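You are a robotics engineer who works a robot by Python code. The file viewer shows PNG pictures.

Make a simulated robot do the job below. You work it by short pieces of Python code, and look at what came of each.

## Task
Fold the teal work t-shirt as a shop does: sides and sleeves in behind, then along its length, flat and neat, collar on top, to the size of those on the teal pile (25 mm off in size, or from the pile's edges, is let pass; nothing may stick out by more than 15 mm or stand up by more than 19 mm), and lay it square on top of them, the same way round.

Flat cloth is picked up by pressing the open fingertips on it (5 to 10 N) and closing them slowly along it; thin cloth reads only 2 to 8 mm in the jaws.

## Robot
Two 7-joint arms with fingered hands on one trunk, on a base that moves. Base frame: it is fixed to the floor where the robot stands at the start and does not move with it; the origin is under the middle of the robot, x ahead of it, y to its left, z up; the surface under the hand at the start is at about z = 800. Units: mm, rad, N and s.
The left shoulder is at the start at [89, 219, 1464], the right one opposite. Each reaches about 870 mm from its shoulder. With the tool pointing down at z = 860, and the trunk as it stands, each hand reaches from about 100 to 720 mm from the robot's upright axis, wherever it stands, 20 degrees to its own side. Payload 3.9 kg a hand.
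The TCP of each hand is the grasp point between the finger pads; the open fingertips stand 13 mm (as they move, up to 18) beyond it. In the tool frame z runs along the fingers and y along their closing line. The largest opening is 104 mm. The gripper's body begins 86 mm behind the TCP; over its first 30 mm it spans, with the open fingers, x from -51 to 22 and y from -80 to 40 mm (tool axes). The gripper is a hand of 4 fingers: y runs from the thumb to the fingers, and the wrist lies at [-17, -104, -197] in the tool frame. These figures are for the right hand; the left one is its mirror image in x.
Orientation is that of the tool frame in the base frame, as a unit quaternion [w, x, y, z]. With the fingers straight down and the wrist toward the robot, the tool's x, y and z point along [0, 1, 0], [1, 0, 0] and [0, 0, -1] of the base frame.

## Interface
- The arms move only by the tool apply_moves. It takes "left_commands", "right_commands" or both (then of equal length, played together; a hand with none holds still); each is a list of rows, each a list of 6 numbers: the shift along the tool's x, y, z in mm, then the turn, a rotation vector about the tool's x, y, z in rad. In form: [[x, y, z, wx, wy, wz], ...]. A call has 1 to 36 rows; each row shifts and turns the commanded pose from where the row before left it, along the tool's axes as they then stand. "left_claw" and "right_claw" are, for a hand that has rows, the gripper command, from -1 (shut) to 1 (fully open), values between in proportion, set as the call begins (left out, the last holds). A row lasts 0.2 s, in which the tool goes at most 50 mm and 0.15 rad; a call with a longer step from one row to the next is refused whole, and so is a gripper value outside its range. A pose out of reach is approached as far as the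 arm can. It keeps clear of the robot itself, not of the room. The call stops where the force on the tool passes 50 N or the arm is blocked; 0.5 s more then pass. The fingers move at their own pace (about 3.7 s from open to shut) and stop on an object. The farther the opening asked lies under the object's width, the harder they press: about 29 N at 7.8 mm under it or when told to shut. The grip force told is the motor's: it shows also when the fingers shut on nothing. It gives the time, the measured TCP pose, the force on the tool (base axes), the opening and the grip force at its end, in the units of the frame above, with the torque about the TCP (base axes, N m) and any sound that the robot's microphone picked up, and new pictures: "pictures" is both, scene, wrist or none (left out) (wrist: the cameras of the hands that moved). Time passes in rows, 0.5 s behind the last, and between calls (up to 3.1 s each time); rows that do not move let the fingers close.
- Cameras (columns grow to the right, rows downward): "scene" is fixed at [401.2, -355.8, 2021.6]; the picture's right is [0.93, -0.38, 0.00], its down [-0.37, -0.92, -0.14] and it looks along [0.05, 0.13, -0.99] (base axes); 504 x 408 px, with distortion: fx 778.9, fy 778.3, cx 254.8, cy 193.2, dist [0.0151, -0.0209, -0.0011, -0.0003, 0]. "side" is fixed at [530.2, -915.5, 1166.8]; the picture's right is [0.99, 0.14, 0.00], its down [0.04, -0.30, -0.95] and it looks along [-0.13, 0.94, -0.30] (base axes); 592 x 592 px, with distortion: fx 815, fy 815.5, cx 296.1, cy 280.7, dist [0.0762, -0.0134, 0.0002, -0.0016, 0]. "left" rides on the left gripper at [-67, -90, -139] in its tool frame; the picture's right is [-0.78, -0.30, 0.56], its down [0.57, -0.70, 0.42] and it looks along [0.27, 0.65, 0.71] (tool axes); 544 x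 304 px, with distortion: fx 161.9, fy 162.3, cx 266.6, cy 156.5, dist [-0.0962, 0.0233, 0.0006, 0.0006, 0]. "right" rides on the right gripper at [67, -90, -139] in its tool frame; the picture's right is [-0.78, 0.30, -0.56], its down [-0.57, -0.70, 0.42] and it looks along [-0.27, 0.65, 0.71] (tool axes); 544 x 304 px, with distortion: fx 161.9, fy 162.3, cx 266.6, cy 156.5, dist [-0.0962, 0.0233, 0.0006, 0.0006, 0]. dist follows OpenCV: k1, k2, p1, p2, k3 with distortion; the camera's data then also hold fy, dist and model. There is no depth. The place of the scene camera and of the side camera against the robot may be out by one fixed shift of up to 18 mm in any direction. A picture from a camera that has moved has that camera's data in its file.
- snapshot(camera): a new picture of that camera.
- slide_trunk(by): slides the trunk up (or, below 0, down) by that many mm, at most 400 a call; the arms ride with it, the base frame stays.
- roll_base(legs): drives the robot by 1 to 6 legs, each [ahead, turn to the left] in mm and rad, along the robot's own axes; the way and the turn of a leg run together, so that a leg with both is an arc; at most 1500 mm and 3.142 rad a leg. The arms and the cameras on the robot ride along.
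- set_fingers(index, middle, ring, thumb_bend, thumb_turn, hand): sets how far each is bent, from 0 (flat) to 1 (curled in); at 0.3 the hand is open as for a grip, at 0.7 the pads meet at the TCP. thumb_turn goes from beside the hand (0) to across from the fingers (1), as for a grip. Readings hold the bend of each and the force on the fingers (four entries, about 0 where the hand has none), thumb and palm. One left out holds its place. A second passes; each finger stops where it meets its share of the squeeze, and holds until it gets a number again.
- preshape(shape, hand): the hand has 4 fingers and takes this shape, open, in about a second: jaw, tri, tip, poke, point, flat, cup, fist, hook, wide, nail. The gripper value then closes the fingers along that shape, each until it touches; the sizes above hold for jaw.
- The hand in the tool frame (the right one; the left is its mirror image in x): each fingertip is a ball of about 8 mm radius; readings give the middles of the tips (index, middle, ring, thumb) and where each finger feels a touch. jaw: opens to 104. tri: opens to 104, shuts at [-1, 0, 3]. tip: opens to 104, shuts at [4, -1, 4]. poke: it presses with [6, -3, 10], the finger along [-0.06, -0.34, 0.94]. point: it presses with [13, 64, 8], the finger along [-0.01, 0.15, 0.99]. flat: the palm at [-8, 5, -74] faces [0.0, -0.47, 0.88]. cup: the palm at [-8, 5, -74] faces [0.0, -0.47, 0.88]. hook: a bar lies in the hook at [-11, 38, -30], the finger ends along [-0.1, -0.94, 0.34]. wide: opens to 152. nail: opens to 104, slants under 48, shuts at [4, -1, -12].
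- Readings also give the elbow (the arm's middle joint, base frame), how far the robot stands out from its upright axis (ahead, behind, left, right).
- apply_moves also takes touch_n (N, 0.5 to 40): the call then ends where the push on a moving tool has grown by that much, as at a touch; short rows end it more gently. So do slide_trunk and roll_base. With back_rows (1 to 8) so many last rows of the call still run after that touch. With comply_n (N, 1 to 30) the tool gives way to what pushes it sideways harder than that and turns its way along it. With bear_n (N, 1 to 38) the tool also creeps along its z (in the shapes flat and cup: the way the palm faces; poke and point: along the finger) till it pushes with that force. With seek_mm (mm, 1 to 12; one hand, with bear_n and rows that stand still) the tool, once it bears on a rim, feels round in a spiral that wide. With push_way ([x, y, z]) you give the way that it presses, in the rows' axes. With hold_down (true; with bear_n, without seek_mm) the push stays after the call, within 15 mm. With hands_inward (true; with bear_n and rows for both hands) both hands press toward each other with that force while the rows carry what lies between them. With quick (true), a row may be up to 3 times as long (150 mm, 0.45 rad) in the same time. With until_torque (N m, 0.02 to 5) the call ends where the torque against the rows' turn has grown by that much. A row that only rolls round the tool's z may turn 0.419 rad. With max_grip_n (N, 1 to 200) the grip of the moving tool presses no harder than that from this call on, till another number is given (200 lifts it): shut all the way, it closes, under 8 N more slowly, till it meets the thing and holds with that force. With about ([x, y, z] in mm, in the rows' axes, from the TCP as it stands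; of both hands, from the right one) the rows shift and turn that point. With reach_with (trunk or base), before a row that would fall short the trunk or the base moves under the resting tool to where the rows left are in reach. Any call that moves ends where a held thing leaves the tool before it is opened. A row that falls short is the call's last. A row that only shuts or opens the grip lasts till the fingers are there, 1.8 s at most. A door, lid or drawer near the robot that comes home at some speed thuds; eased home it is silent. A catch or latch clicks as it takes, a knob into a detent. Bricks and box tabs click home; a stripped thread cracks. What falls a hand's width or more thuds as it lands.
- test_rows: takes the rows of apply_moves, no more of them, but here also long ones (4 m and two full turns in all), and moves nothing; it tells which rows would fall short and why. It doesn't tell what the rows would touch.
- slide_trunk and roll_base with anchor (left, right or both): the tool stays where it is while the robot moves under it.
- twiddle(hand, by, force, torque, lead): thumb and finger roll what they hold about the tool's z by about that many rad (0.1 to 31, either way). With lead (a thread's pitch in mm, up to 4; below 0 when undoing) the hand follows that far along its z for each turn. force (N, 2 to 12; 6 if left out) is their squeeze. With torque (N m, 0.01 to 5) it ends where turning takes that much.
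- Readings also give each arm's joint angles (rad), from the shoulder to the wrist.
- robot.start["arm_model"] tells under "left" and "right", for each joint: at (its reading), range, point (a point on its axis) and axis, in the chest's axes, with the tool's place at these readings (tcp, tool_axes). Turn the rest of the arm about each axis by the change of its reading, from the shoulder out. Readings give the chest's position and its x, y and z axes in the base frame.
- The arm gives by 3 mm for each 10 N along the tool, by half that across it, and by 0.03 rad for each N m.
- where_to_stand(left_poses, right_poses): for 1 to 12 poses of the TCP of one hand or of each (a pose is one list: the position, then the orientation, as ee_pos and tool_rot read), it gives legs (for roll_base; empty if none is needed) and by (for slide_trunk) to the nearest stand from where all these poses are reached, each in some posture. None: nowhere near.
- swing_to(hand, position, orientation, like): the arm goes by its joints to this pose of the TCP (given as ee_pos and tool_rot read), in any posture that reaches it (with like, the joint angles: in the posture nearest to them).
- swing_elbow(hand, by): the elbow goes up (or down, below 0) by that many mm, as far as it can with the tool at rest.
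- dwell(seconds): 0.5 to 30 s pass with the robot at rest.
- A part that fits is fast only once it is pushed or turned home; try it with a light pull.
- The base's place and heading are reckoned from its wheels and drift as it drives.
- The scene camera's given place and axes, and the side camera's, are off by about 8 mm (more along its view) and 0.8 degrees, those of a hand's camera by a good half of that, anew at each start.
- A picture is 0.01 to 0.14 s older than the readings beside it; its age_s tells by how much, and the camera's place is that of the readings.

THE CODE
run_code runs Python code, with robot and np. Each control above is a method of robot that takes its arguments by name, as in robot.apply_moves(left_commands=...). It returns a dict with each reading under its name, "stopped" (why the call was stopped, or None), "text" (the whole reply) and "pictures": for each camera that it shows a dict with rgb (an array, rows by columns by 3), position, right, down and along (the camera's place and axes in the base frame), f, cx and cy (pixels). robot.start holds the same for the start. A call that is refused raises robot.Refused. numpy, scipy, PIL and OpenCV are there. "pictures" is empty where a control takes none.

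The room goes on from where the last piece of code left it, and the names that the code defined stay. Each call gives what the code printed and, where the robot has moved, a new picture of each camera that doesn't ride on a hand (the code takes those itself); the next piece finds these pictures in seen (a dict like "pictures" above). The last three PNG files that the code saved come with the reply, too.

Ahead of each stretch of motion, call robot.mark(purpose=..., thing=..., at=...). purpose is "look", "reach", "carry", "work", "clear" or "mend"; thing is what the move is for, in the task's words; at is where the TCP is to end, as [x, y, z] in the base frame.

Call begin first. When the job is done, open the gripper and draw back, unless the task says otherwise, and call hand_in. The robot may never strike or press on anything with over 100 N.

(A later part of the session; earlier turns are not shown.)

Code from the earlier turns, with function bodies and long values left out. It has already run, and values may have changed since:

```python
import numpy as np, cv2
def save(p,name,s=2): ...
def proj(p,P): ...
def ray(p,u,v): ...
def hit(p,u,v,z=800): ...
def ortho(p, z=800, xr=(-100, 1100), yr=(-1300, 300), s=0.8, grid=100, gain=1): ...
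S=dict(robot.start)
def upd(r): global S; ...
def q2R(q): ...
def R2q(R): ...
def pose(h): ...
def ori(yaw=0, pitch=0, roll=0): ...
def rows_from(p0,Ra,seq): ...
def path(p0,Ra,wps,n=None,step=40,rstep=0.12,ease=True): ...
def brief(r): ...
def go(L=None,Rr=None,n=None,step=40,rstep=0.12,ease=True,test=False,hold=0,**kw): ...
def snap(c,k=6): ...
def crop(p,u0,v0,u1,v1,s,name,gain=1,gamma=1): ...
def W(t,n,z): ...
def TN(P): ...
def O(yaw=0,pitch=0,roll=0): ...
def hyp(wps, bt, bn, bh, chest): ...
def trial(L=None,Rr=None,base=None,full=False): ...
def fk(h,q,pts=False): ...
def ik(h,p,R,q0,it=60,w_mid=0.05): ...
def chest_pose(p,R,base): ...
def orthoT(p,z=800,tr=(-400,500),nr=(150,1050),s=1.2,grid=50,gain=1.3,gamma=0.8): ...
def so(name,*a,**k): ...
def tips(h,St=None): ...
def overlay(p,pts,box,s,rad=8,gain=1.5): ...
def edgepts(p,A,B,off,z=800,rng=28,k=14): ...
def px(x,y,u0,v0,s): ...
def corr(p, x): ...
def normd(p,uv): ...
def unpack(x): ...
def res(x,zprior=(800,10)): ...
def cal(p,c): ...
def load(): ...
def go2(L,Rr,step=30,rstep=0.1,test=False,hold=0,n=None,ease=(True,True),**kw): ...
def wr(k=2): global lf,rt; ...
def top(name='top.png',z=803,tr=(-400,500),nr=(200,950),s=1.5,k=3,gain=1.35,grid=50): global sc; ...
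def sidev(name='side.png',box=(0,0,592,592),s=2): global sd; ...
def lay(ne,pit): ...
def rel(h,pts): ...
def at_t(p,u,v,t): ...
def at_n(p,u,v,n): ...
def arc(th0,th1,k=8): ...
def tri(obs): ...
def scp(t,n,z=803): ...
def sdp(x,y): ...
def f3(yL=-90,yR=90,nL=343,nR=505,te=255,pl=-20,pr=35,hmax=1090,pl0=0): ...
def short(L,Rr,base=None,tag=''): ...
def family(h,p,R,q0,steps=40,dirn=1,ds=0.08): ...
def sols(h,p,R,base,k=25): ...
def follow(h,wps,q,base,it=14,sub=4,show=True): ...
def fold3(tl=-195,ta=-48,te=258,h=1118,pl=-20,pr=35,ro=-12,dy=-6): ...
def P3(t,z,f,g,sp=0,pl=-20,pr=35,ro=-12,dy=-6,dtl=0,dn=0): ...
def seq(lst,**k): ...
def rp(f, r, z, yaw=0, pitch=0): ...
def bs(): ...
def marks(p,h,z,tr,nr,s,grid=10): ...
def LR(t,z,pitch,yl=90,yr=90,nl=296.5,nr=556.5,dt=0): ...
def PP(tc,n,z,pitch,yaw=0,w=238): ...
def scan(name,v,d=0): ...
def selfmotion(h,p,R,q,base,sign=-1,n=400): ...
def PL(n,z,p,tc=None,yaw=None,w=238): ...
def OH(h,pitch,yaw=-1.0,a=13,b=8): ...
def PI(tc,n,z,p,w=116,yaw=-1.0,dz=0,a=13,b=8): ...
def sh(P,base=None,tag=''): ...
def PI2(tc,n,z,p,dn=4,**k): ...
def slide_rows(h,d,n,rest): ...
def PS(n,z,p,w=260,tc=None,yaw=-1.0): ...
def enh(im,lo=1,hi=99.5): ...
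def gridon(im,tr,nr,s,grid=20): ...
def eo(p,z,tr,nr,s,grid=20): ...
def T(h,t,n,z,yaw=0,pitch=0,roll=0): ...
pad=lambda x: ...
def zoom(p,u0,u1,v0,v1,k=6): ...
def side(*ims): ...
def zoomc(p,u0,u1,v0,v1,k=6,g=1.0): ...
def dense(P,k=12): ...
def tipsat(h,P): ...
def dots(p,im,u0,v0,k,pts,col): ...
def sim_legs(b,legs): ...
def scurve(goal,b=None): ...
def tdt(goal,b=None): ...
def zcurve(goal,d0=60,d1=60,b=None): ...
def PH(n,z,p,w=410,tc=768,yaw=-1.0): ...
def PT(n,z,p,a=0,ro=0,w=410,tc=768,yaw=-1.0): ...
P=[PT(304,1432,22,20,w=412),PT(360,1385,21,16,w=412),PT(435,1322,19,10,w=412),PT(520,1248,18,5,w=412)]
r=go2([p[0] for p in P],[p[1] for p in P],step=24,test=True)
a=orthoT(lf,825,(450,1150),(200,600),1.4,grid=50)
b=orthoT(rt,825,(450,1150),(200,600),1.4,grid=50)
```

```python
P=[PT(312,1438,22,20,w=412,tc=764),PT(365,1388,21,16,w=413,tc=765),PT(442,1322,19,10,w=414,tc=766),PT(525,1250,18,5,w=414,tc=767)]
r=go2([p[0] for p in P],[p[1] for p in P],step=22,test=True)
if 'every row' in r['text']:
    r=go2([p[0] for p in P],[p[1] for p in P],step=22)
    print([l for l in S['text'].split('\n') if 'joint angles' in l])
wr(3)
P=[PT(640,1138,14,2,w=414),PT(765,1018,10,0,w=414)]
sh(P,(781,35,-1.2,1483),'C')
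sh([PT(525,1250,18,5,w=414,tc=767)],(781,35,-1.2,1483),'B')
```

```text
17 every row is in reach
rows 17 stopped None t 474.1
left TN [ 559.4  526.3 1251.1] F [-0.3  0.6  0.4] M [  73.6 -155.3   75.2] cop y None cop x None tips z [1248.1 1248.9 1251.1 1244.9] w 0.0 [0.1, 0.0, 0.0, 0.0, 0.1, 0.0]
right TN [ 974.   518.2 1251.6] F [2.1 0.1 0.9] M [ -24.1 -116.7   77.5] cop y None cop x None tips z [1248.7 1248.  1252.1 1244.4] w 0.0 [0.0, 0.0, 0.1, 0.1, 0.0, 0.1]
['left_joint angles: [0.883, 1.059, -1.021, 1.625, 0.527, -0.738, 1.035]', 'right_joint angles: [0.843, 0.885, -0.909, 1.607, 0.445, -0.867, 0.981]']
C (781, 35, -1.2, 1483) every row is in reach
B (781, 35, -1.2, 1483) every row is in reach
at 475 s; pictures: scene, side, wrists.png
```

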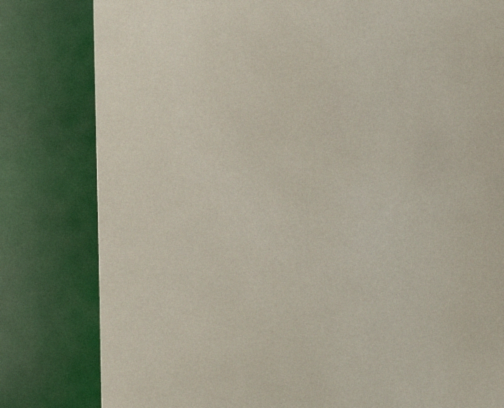

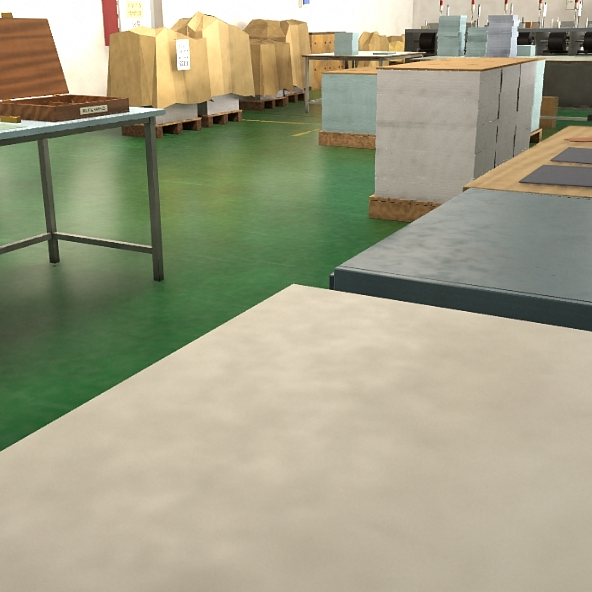

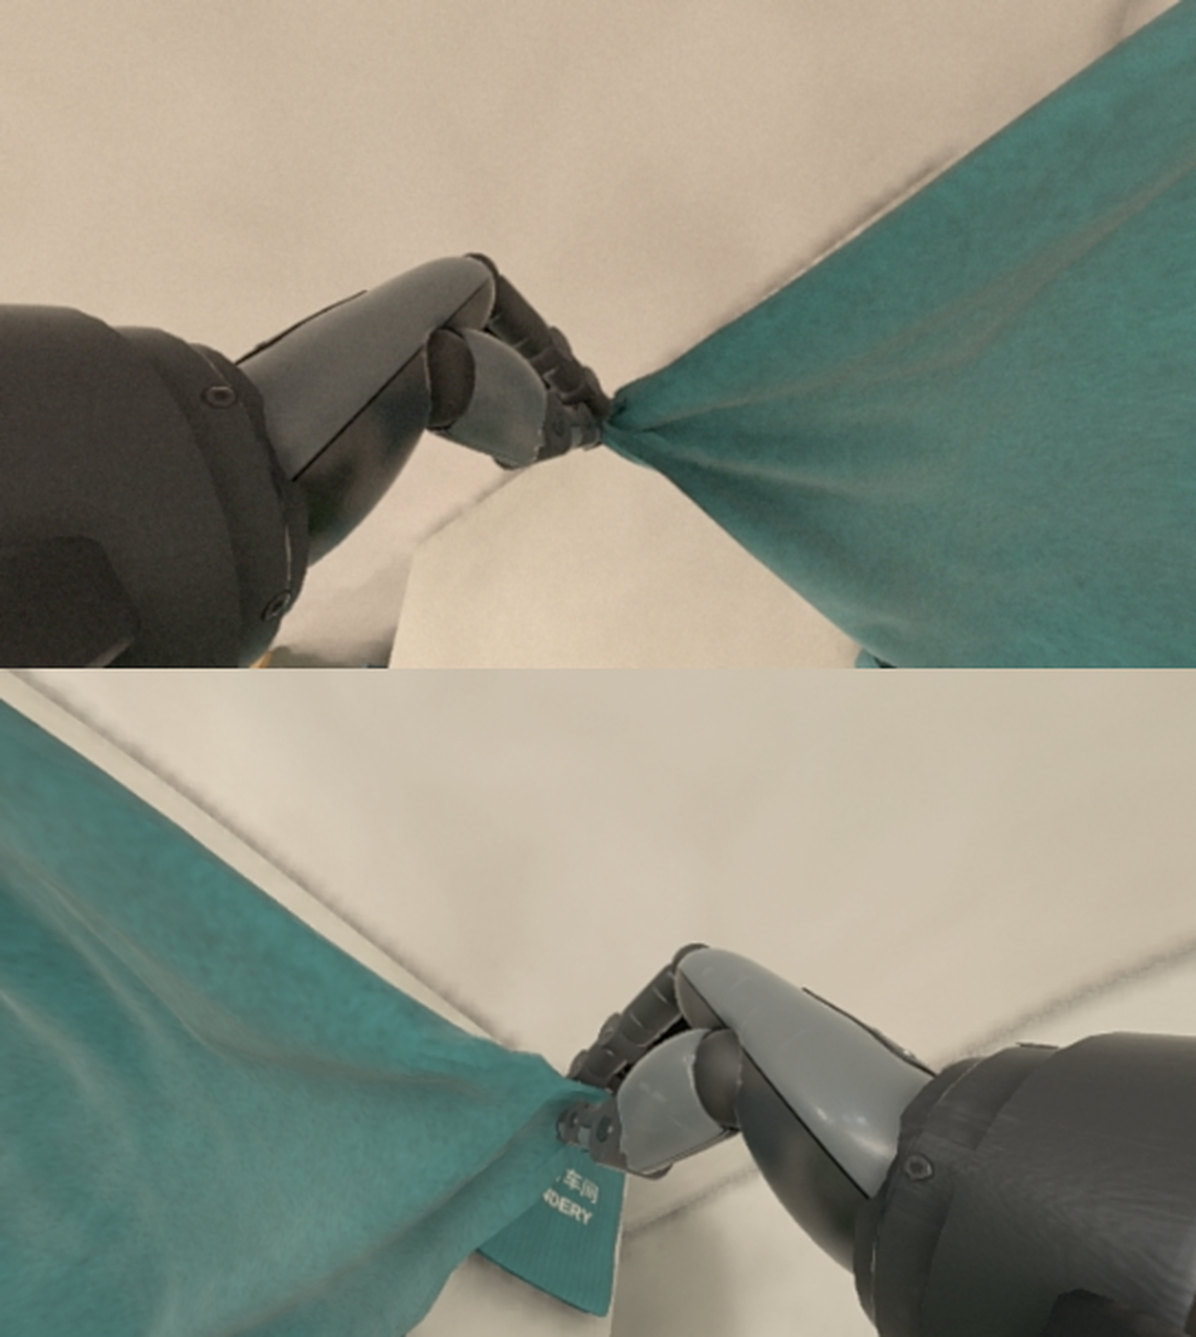

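```python
r=upd(robot.roll_base(legs=[[235,0]],anchor='both'));print(r['stopped']);bs();load()
for p_,a_ in [(-18,25),(-12,25),(-6,25)]:
    P=[PT(570,1207,(18+p_)/2,15,w=412,tc=767),PT(625,1155,p_,a_,w=411,tc=767)]
    r=go2([p[0] for p in P],[p[1] for p in P],step=22,test=True)
    if 'every row' in r['text']:
        r=go2([p[0] for p in P],[p[1] for p in P],step=22);break
print([l for l in S['text'].split('\n') if 'joint angles' in l])
wr(4)
a=orthoT(lf,803,(400,1150),(230,700),1.3,grid=50);b=orthoT(rt,803,(400,1150),(230,700),1.3,grid=50)
save(np.vstack([a,b]),'o.png',1)
```

```text
None
base t,n [780.2  21.6] heading -1.2 chest 1483.6
left TN [ 559.1  525.8 1251.8] F [-0.5  0.7  0.5] M [  59.9 -138.5   80.8] cop y None cop x None tips z [1248.8 1249.6 1251.8 1245.6] w 0.0 [0.0, 0.0, 0.0, 0.0, 0.0, 0.0]
right TN [ 973.7  517.1 1252.6] F [2.2 0.4 0.8] M [  20.  -105.4   70.6] cop y None cop x None tips z [1249.7 1249.1 1253.1 1245.4] w 0.0 [0.0, 0.0, 0.1, 0.1, 0.0, 0.1]
10 every row is in reach
rows 10 stopped None t 483.3
left TN [ 562.   628.3 1155. ] F [-0.3  0.5 -0.4] M [  27.4 -125.3   72.4] cop y None cop x None tips z [1151.4 1148.6 1154.2 1153.9] w 0.0 [0.1, 0.0, 0.1, 0.0, 0.1, 0.1]
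right TN [ 972.1  621.4 1154.9] F [1.9 0.8 0.8] M [-21.9 -94.4  72.2] cop y None cop x None tips z [1150.6 1149.7 1155.2 1156.7] w 0.0 [0.0, 0.0, 0.0, 0.0, 0.1, 0.0]
['left_joint angles: [0.942, 1.091, -1.11, 1.689, 1.236, -1.086, 0.387]', 'right_joint angles: [0.883, 0.925, -0.991, 1.674, 1.094, -1.204, 0.443]']
at 484 s; pictures: scene, side, wrists.png, o.png
```

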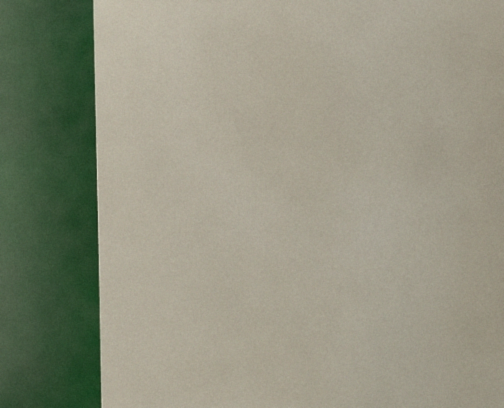

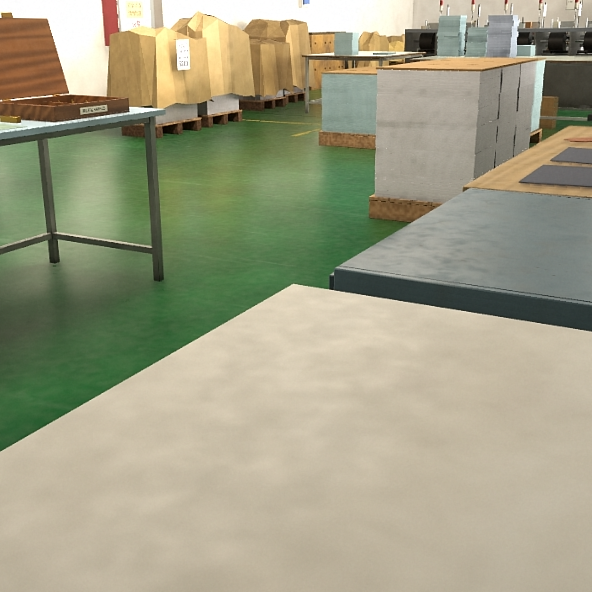

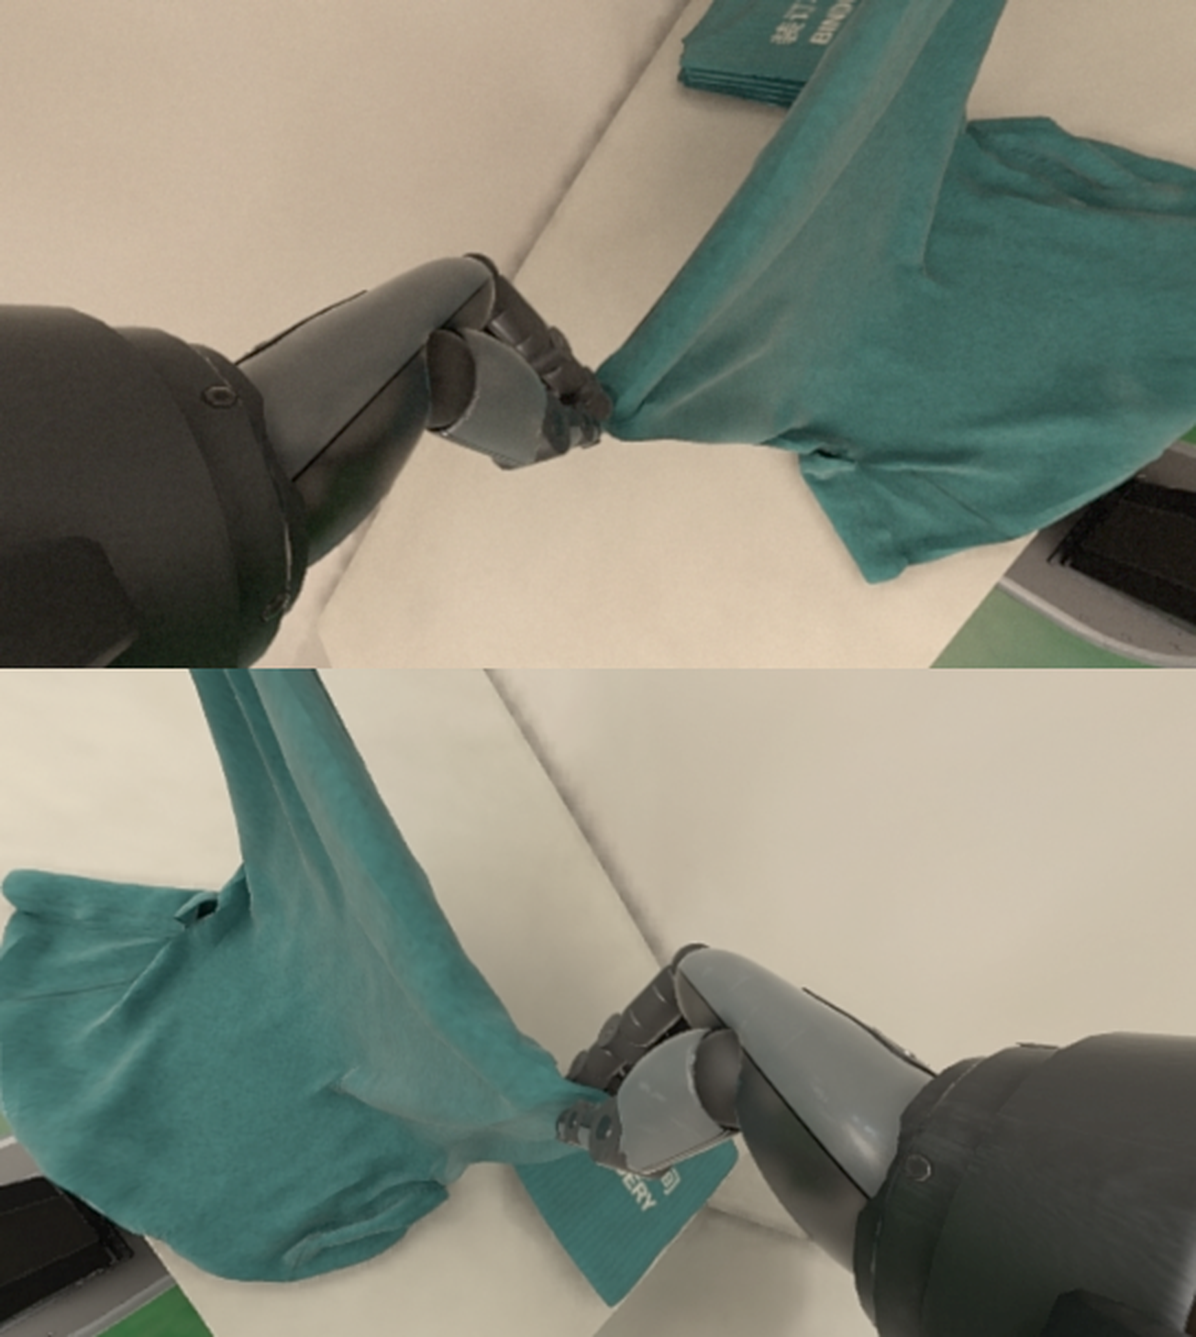

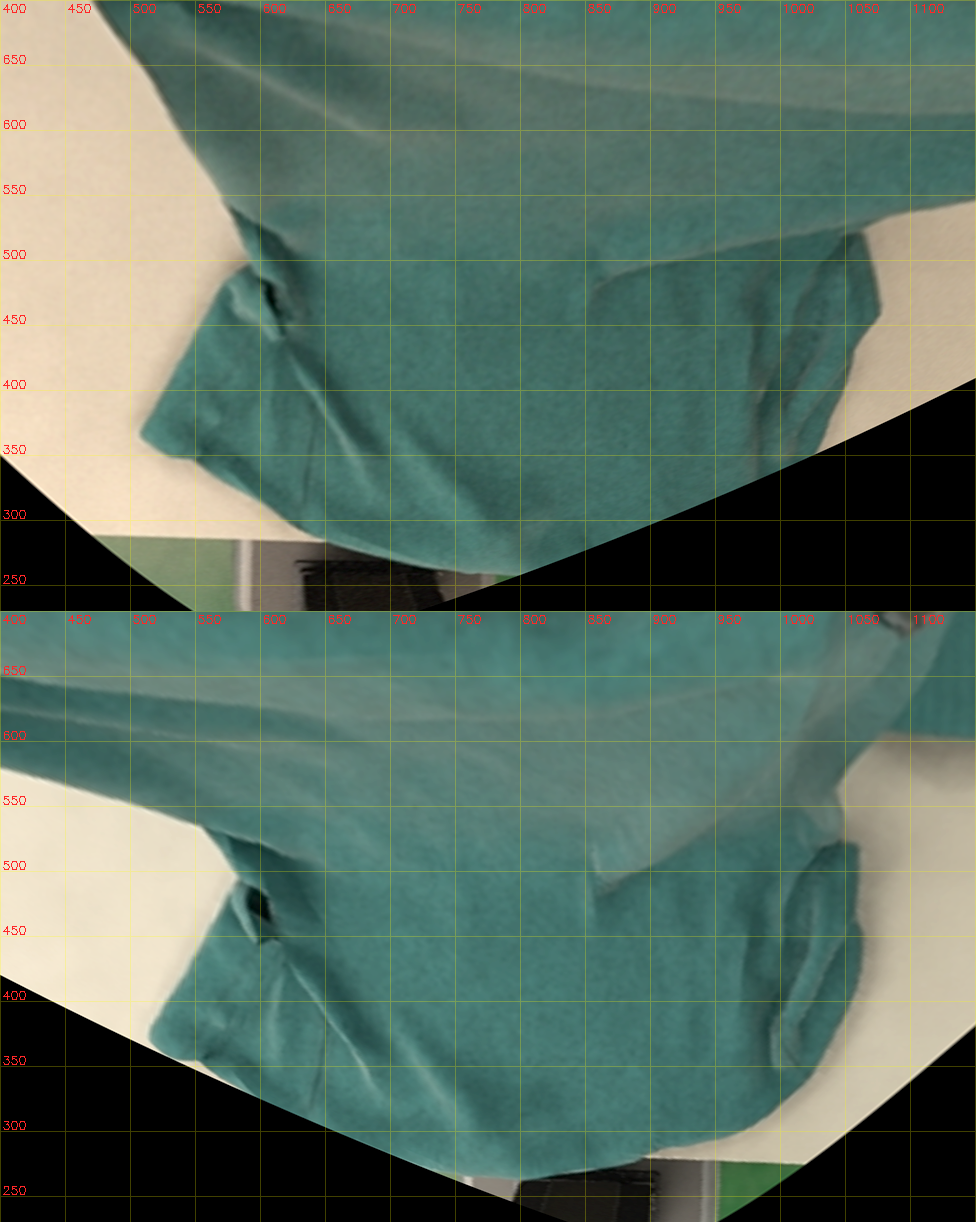

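```python
wr(12)
save(np.vstack([zoomc(lf,350,544,150,290,6)[:,:1160],zoomc(rt,0,215,170,304,6)[:,:1160]]),'z.png',1)
tr,nr=(480,1100),(230,580)
save(np.vstack([eo(lf,803,tr,nr,2,50),eo(rt,803,tr,nr,2,50)]),'o.png',1)
```

```text
at 484 s; pictures: wrists.png, z.png, o.png
```

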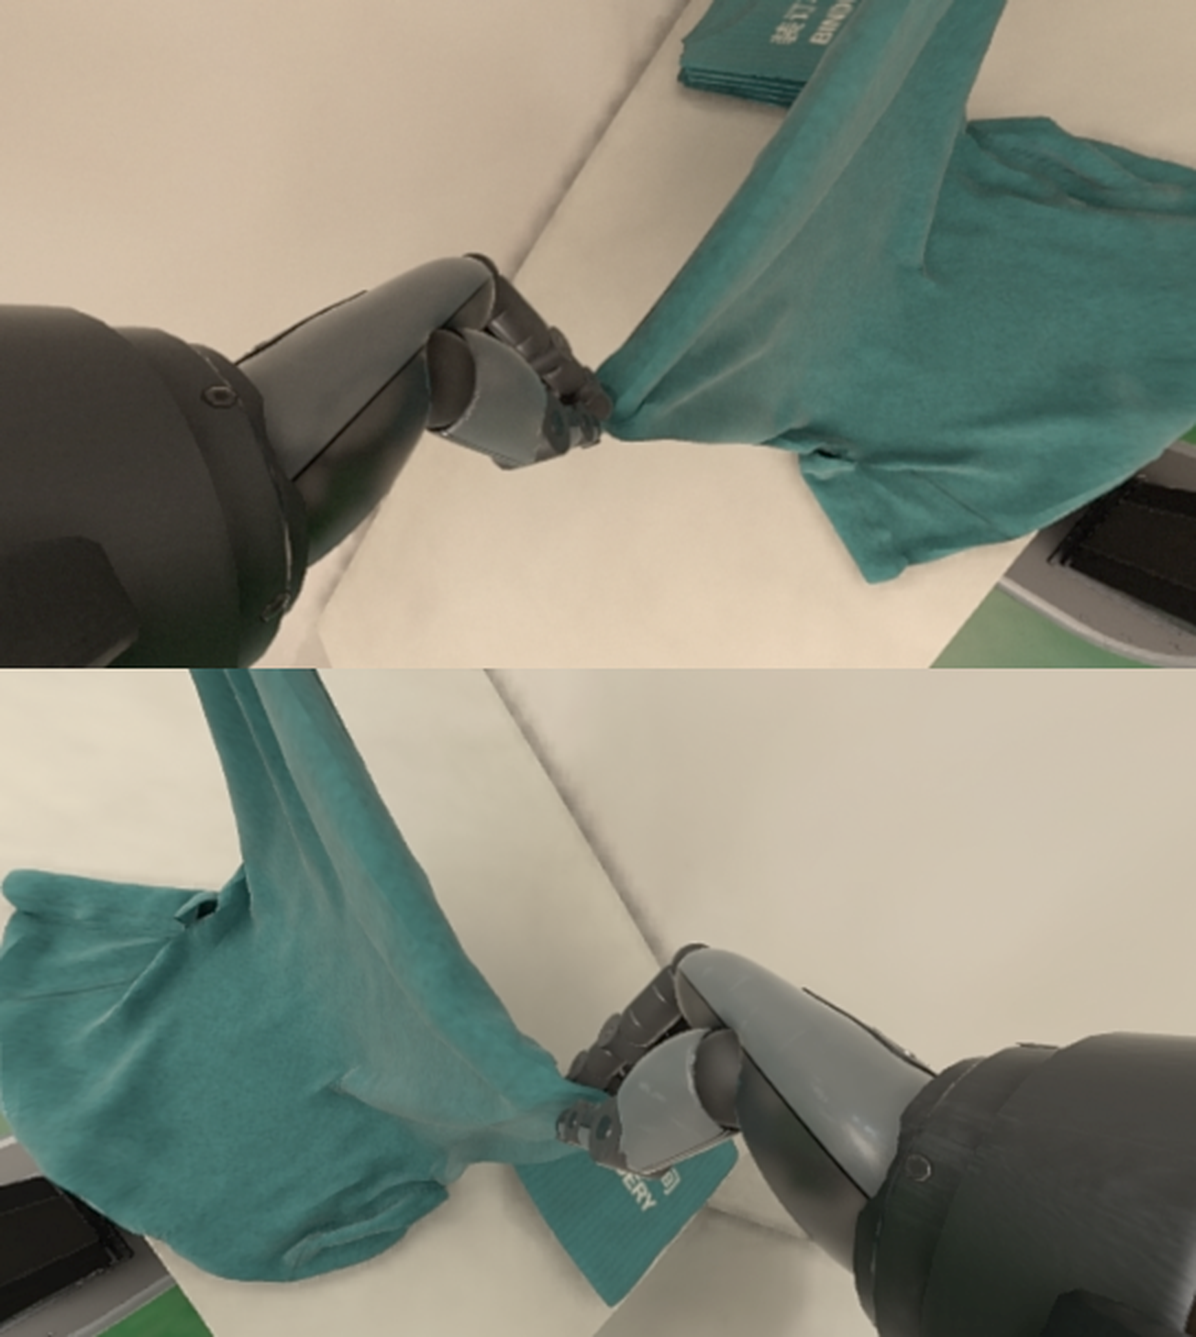

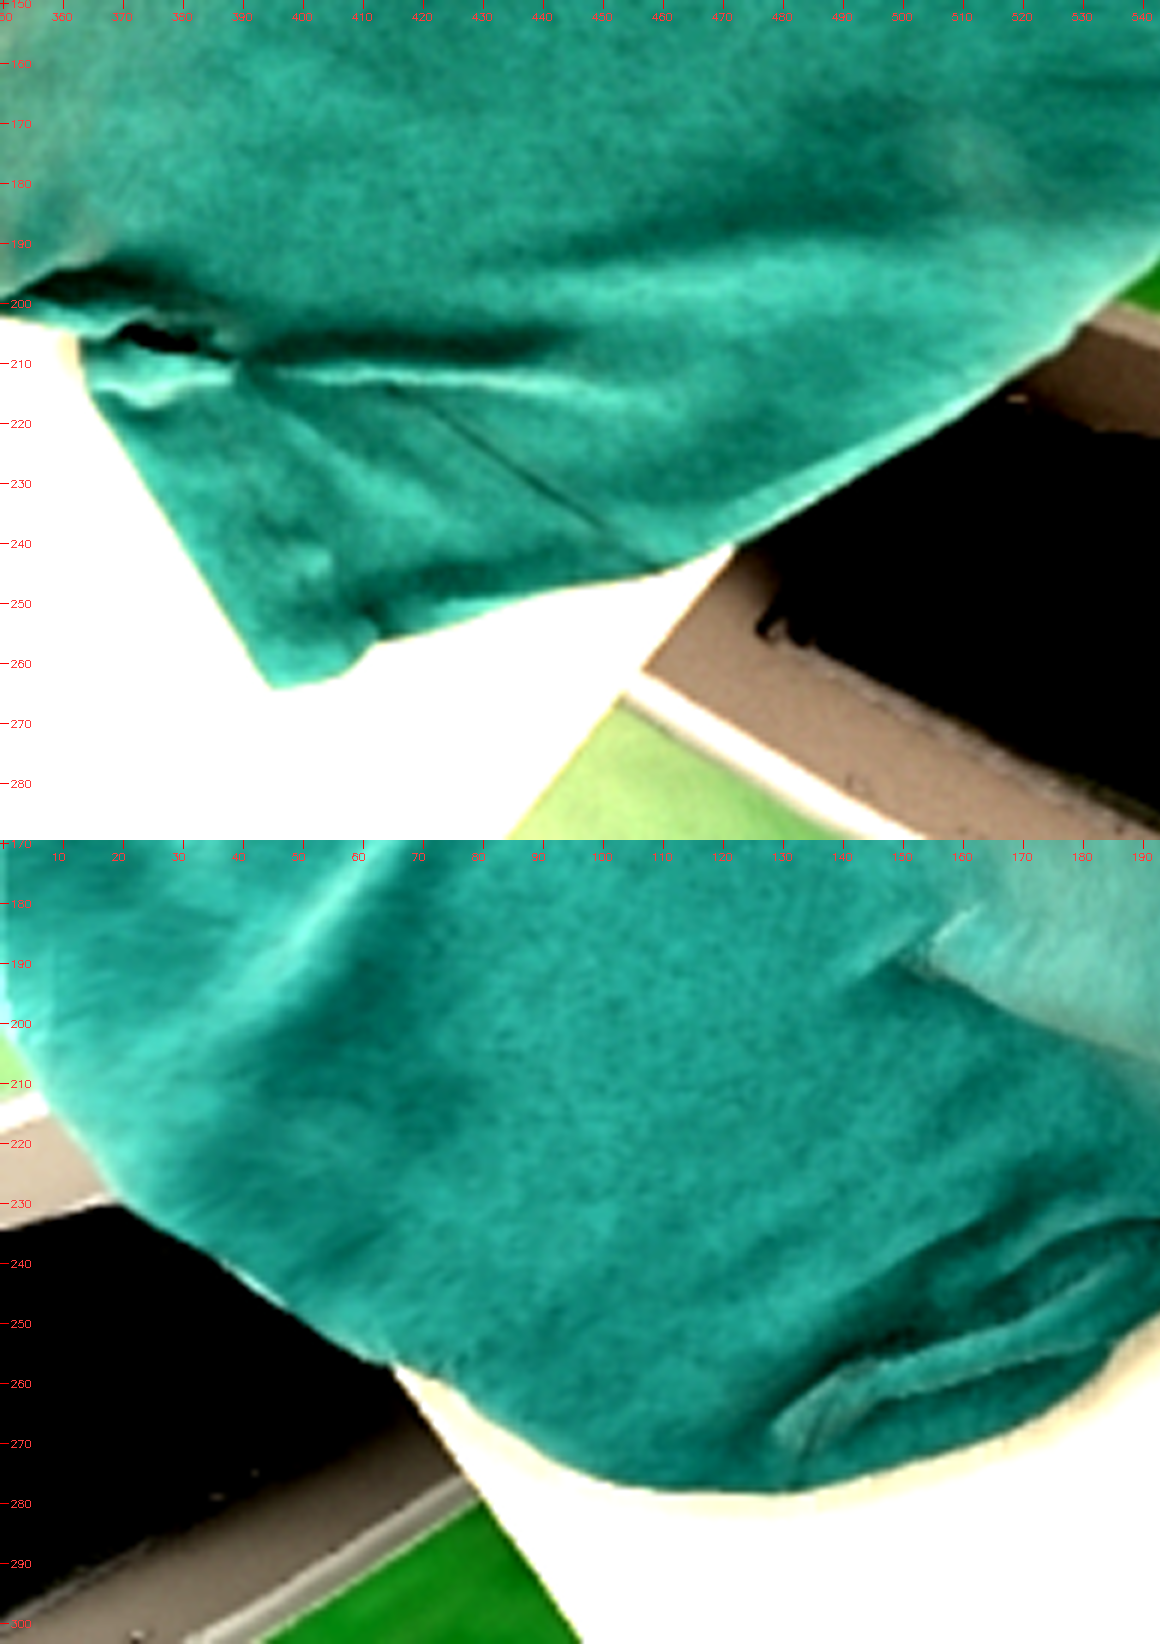

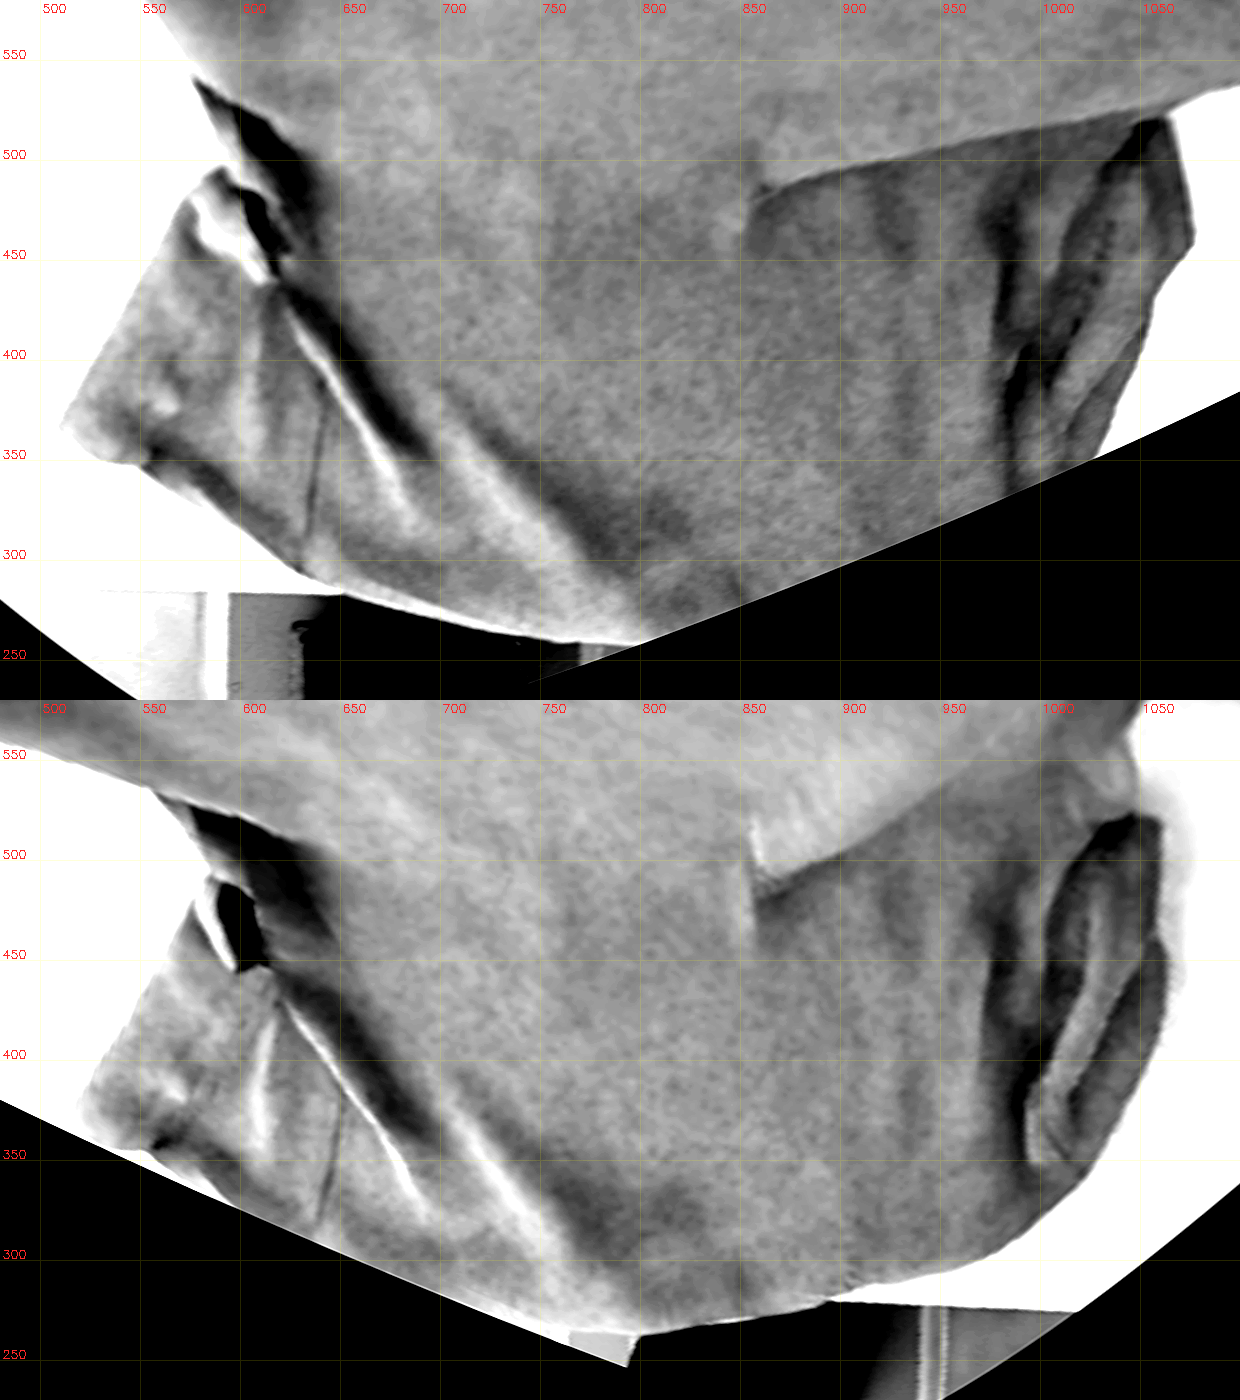

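```python
def PE(n,z,p,aL=0,aR=0,w=412,tc=772,dn=-8):
    return (W(tc-w/2,n-dn/2,z),O(-1-aL,p)),(W(tc+w/2,n+dn/2,z),O(-1+aR,p))
P=[PE(690,1135,-5,18,18,tc=769,dn=-10),PE(770,1095,10,10,12,tc=771,dn=-14)]
r=go2([p[0] for p in P],[p[1] for p in P],step=24,test=True)
if 'every row' in r['text']:
    r=go2([p[0] for p in P],[p[1] for p in P],step=24)
    r=upd(robot.roll_base(legs=[[215,0]],anchor='both'));print(r['stopped']);bs()
    r=upd(robot.slide_trunk(by=-130));print(r['stopped']);bs();load()
    print([l for l in S['text'].split('\n') if 'joint angles' in l])
P=[PE(870,945,5,4,15,tc=773,dn=-18),PE(925,890,2,0,22,tc=774,dn=-20),PE(950,835,0,0,28,tc=774,dn=-22)]
r=go2([p[0] for p in P],[p[1] for p in P],step=24,test=True)
wr(3)
```

```text
9 every row is in reach
rows 9 stopped None t 486.5
left TN [ 565.1  777.3 1094.2] F [-0.1  0.6  0.2] M [  82.2 -115.3  101.7] cop y None cop x None tips z [1091.4 1089.8 1094.1 1090.1] w 0.0 [0.0, 0.1, 0.0, 0.0, 0.0, 0.0]
right TN [ 977.4  763.5 1094. ] F [1.8 0.4 0.4] M [  45.3 -122.7   80.6] cop y None cop x None tips z [1090.6 1089.9 1094.6 1089.2] w 0.0 [0.0, 0.0, 0.0, 0.0, 0.2, 0.0]
None
base t,n [787.9 230.9] heading -1.4 chest 1484.2
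None
base t,n [788.  230.7] heading -1.4 chest 1354.1
left TN [566.2 777.1 965.6] F [-0.2  0.9  0.2] M [ 113.3 -121.9  100.5] cop y None cop x None tips z [962.8 961.2 965.5 961.5] w 0.0 [0.0, 0.0, 0.0, 0.0, 0.0, 0.0]
right TN [977.9 762.  964.8] F [1.5 0.7 0.3] M [ 78.9 -91.4  45. ] cop y None cop x None tips z [961.4 960.7 965.3 959.9] w 0.0 [0.1, 0.1, 0.0, 0.0, 0.1, 0.1]
['left_joint angles: [0.225, 1.166, -0.867, 2.019, 0.117, -0.707, 1.162]', 'right_joint angles: [0.23, 1.002, -0.855, 2.033, 0.11, -0.824, 1.04]']
13 every row is in reach
at 495 s; pictures: scene, side, wrists.png
```

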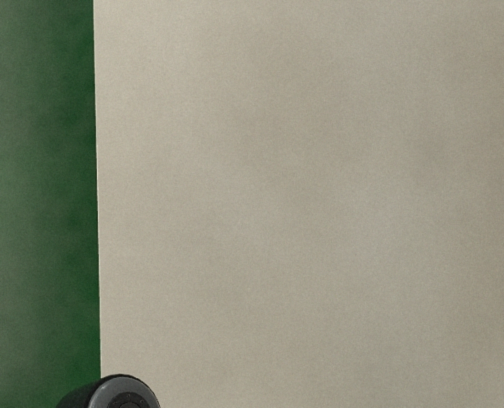

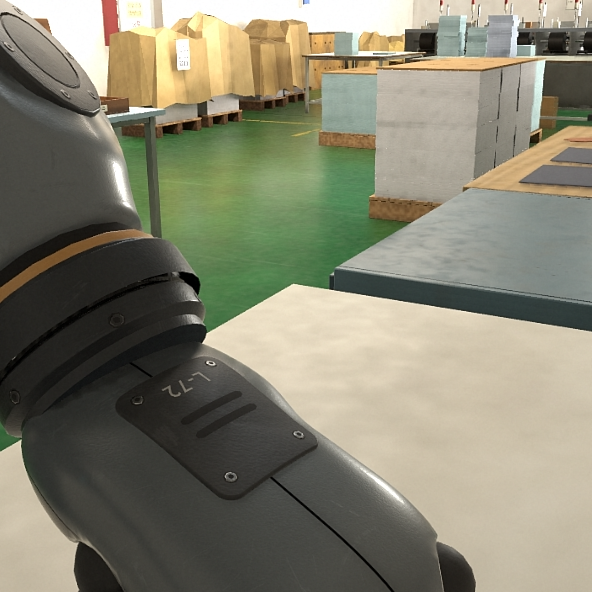

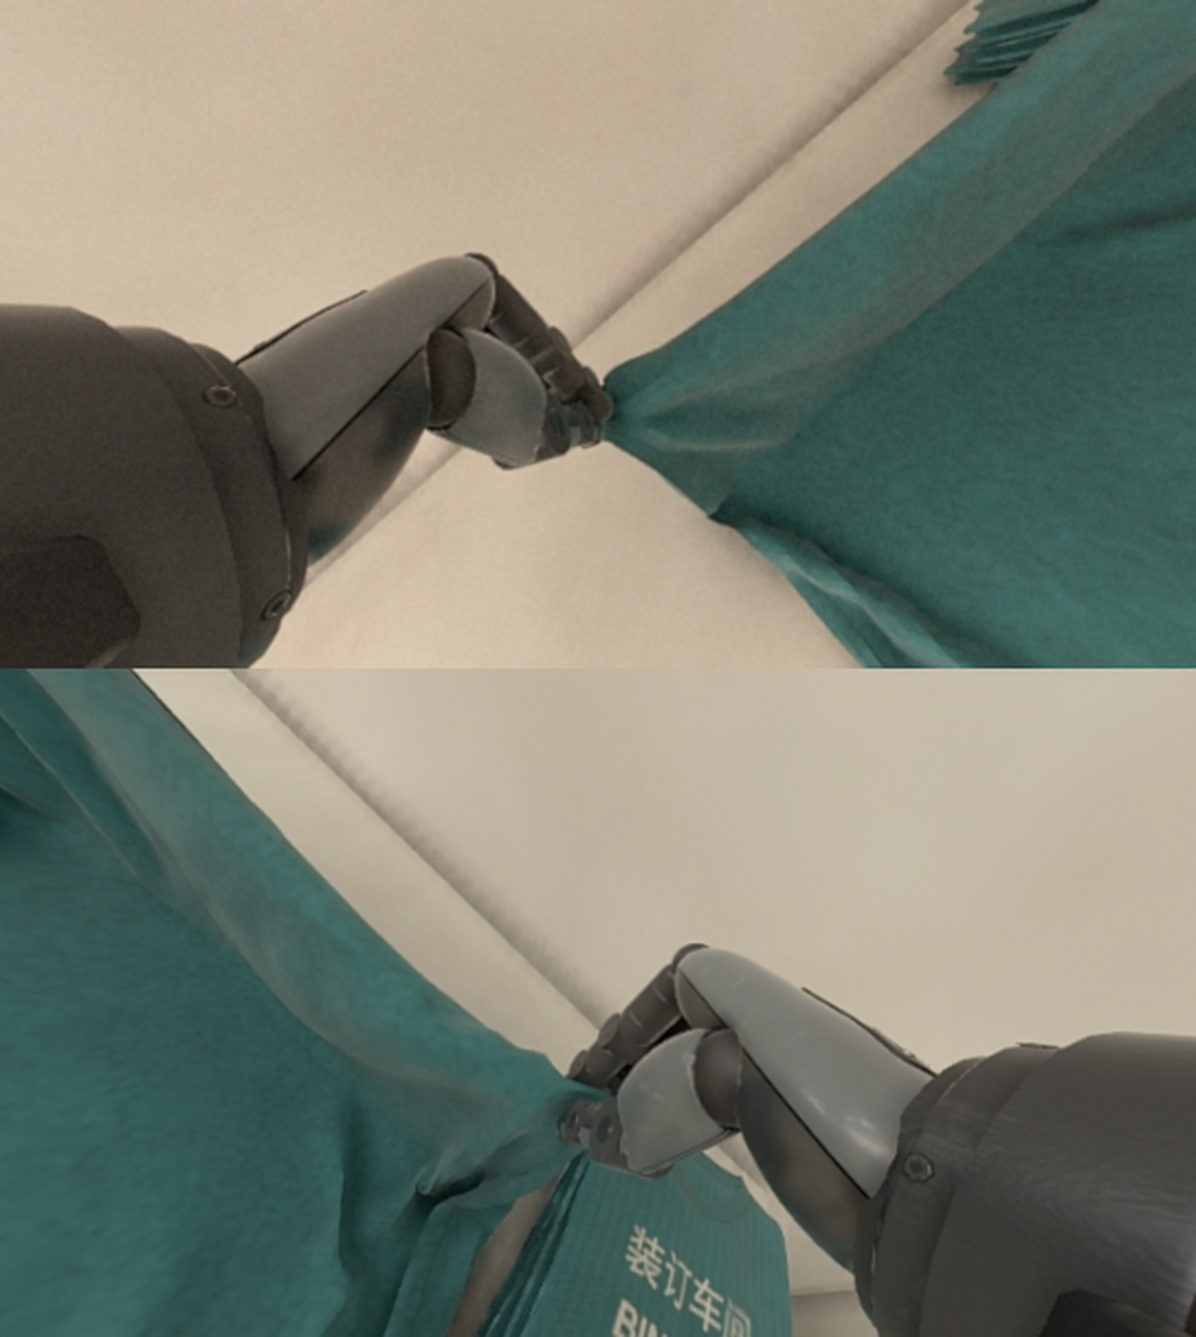

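```python
P=[PE(865,935,5,4,15,tc=772,dn=-18),PE(920,885,2,0,22,tc=772,dn=-20),PE(948,836,0,0,28,tc=772,dn=-22)]
r=go2([p[0] for p in P],[p[1] for p in P],step=22)
wr(5)
tr,nr=(500,1100),(740,1040)
save(np.vstack([eo(lf,803,tr,nr,2,50),eo(rt,803,tr,nr,2,50)]),'o.png',1)
```

```text
rows 13 stopped None t 498.1
left TN [566.2 958.  835.4] F [-0.1  0.4 -0.1] M [  86.2 -139.3  110.3] cop y None cop x None tips z [832.3 830.1 835.  832.3] w 0.0 [0.0, 0.0, 0.1, 0.1, 0.0, 0.1]
right TN [978.4 936.2 834.6] F [1.2 0.5 0.3] M [  3.8 -29.6  60.1] cop y None cop x None tips z [830.8 830.  835.  831.3] w 0.0 [0.1, 0.0, 0.1, 0.0, 0.0, 0.0]
at 498 s; pictures: scene, side, wrists.png, o.png
```

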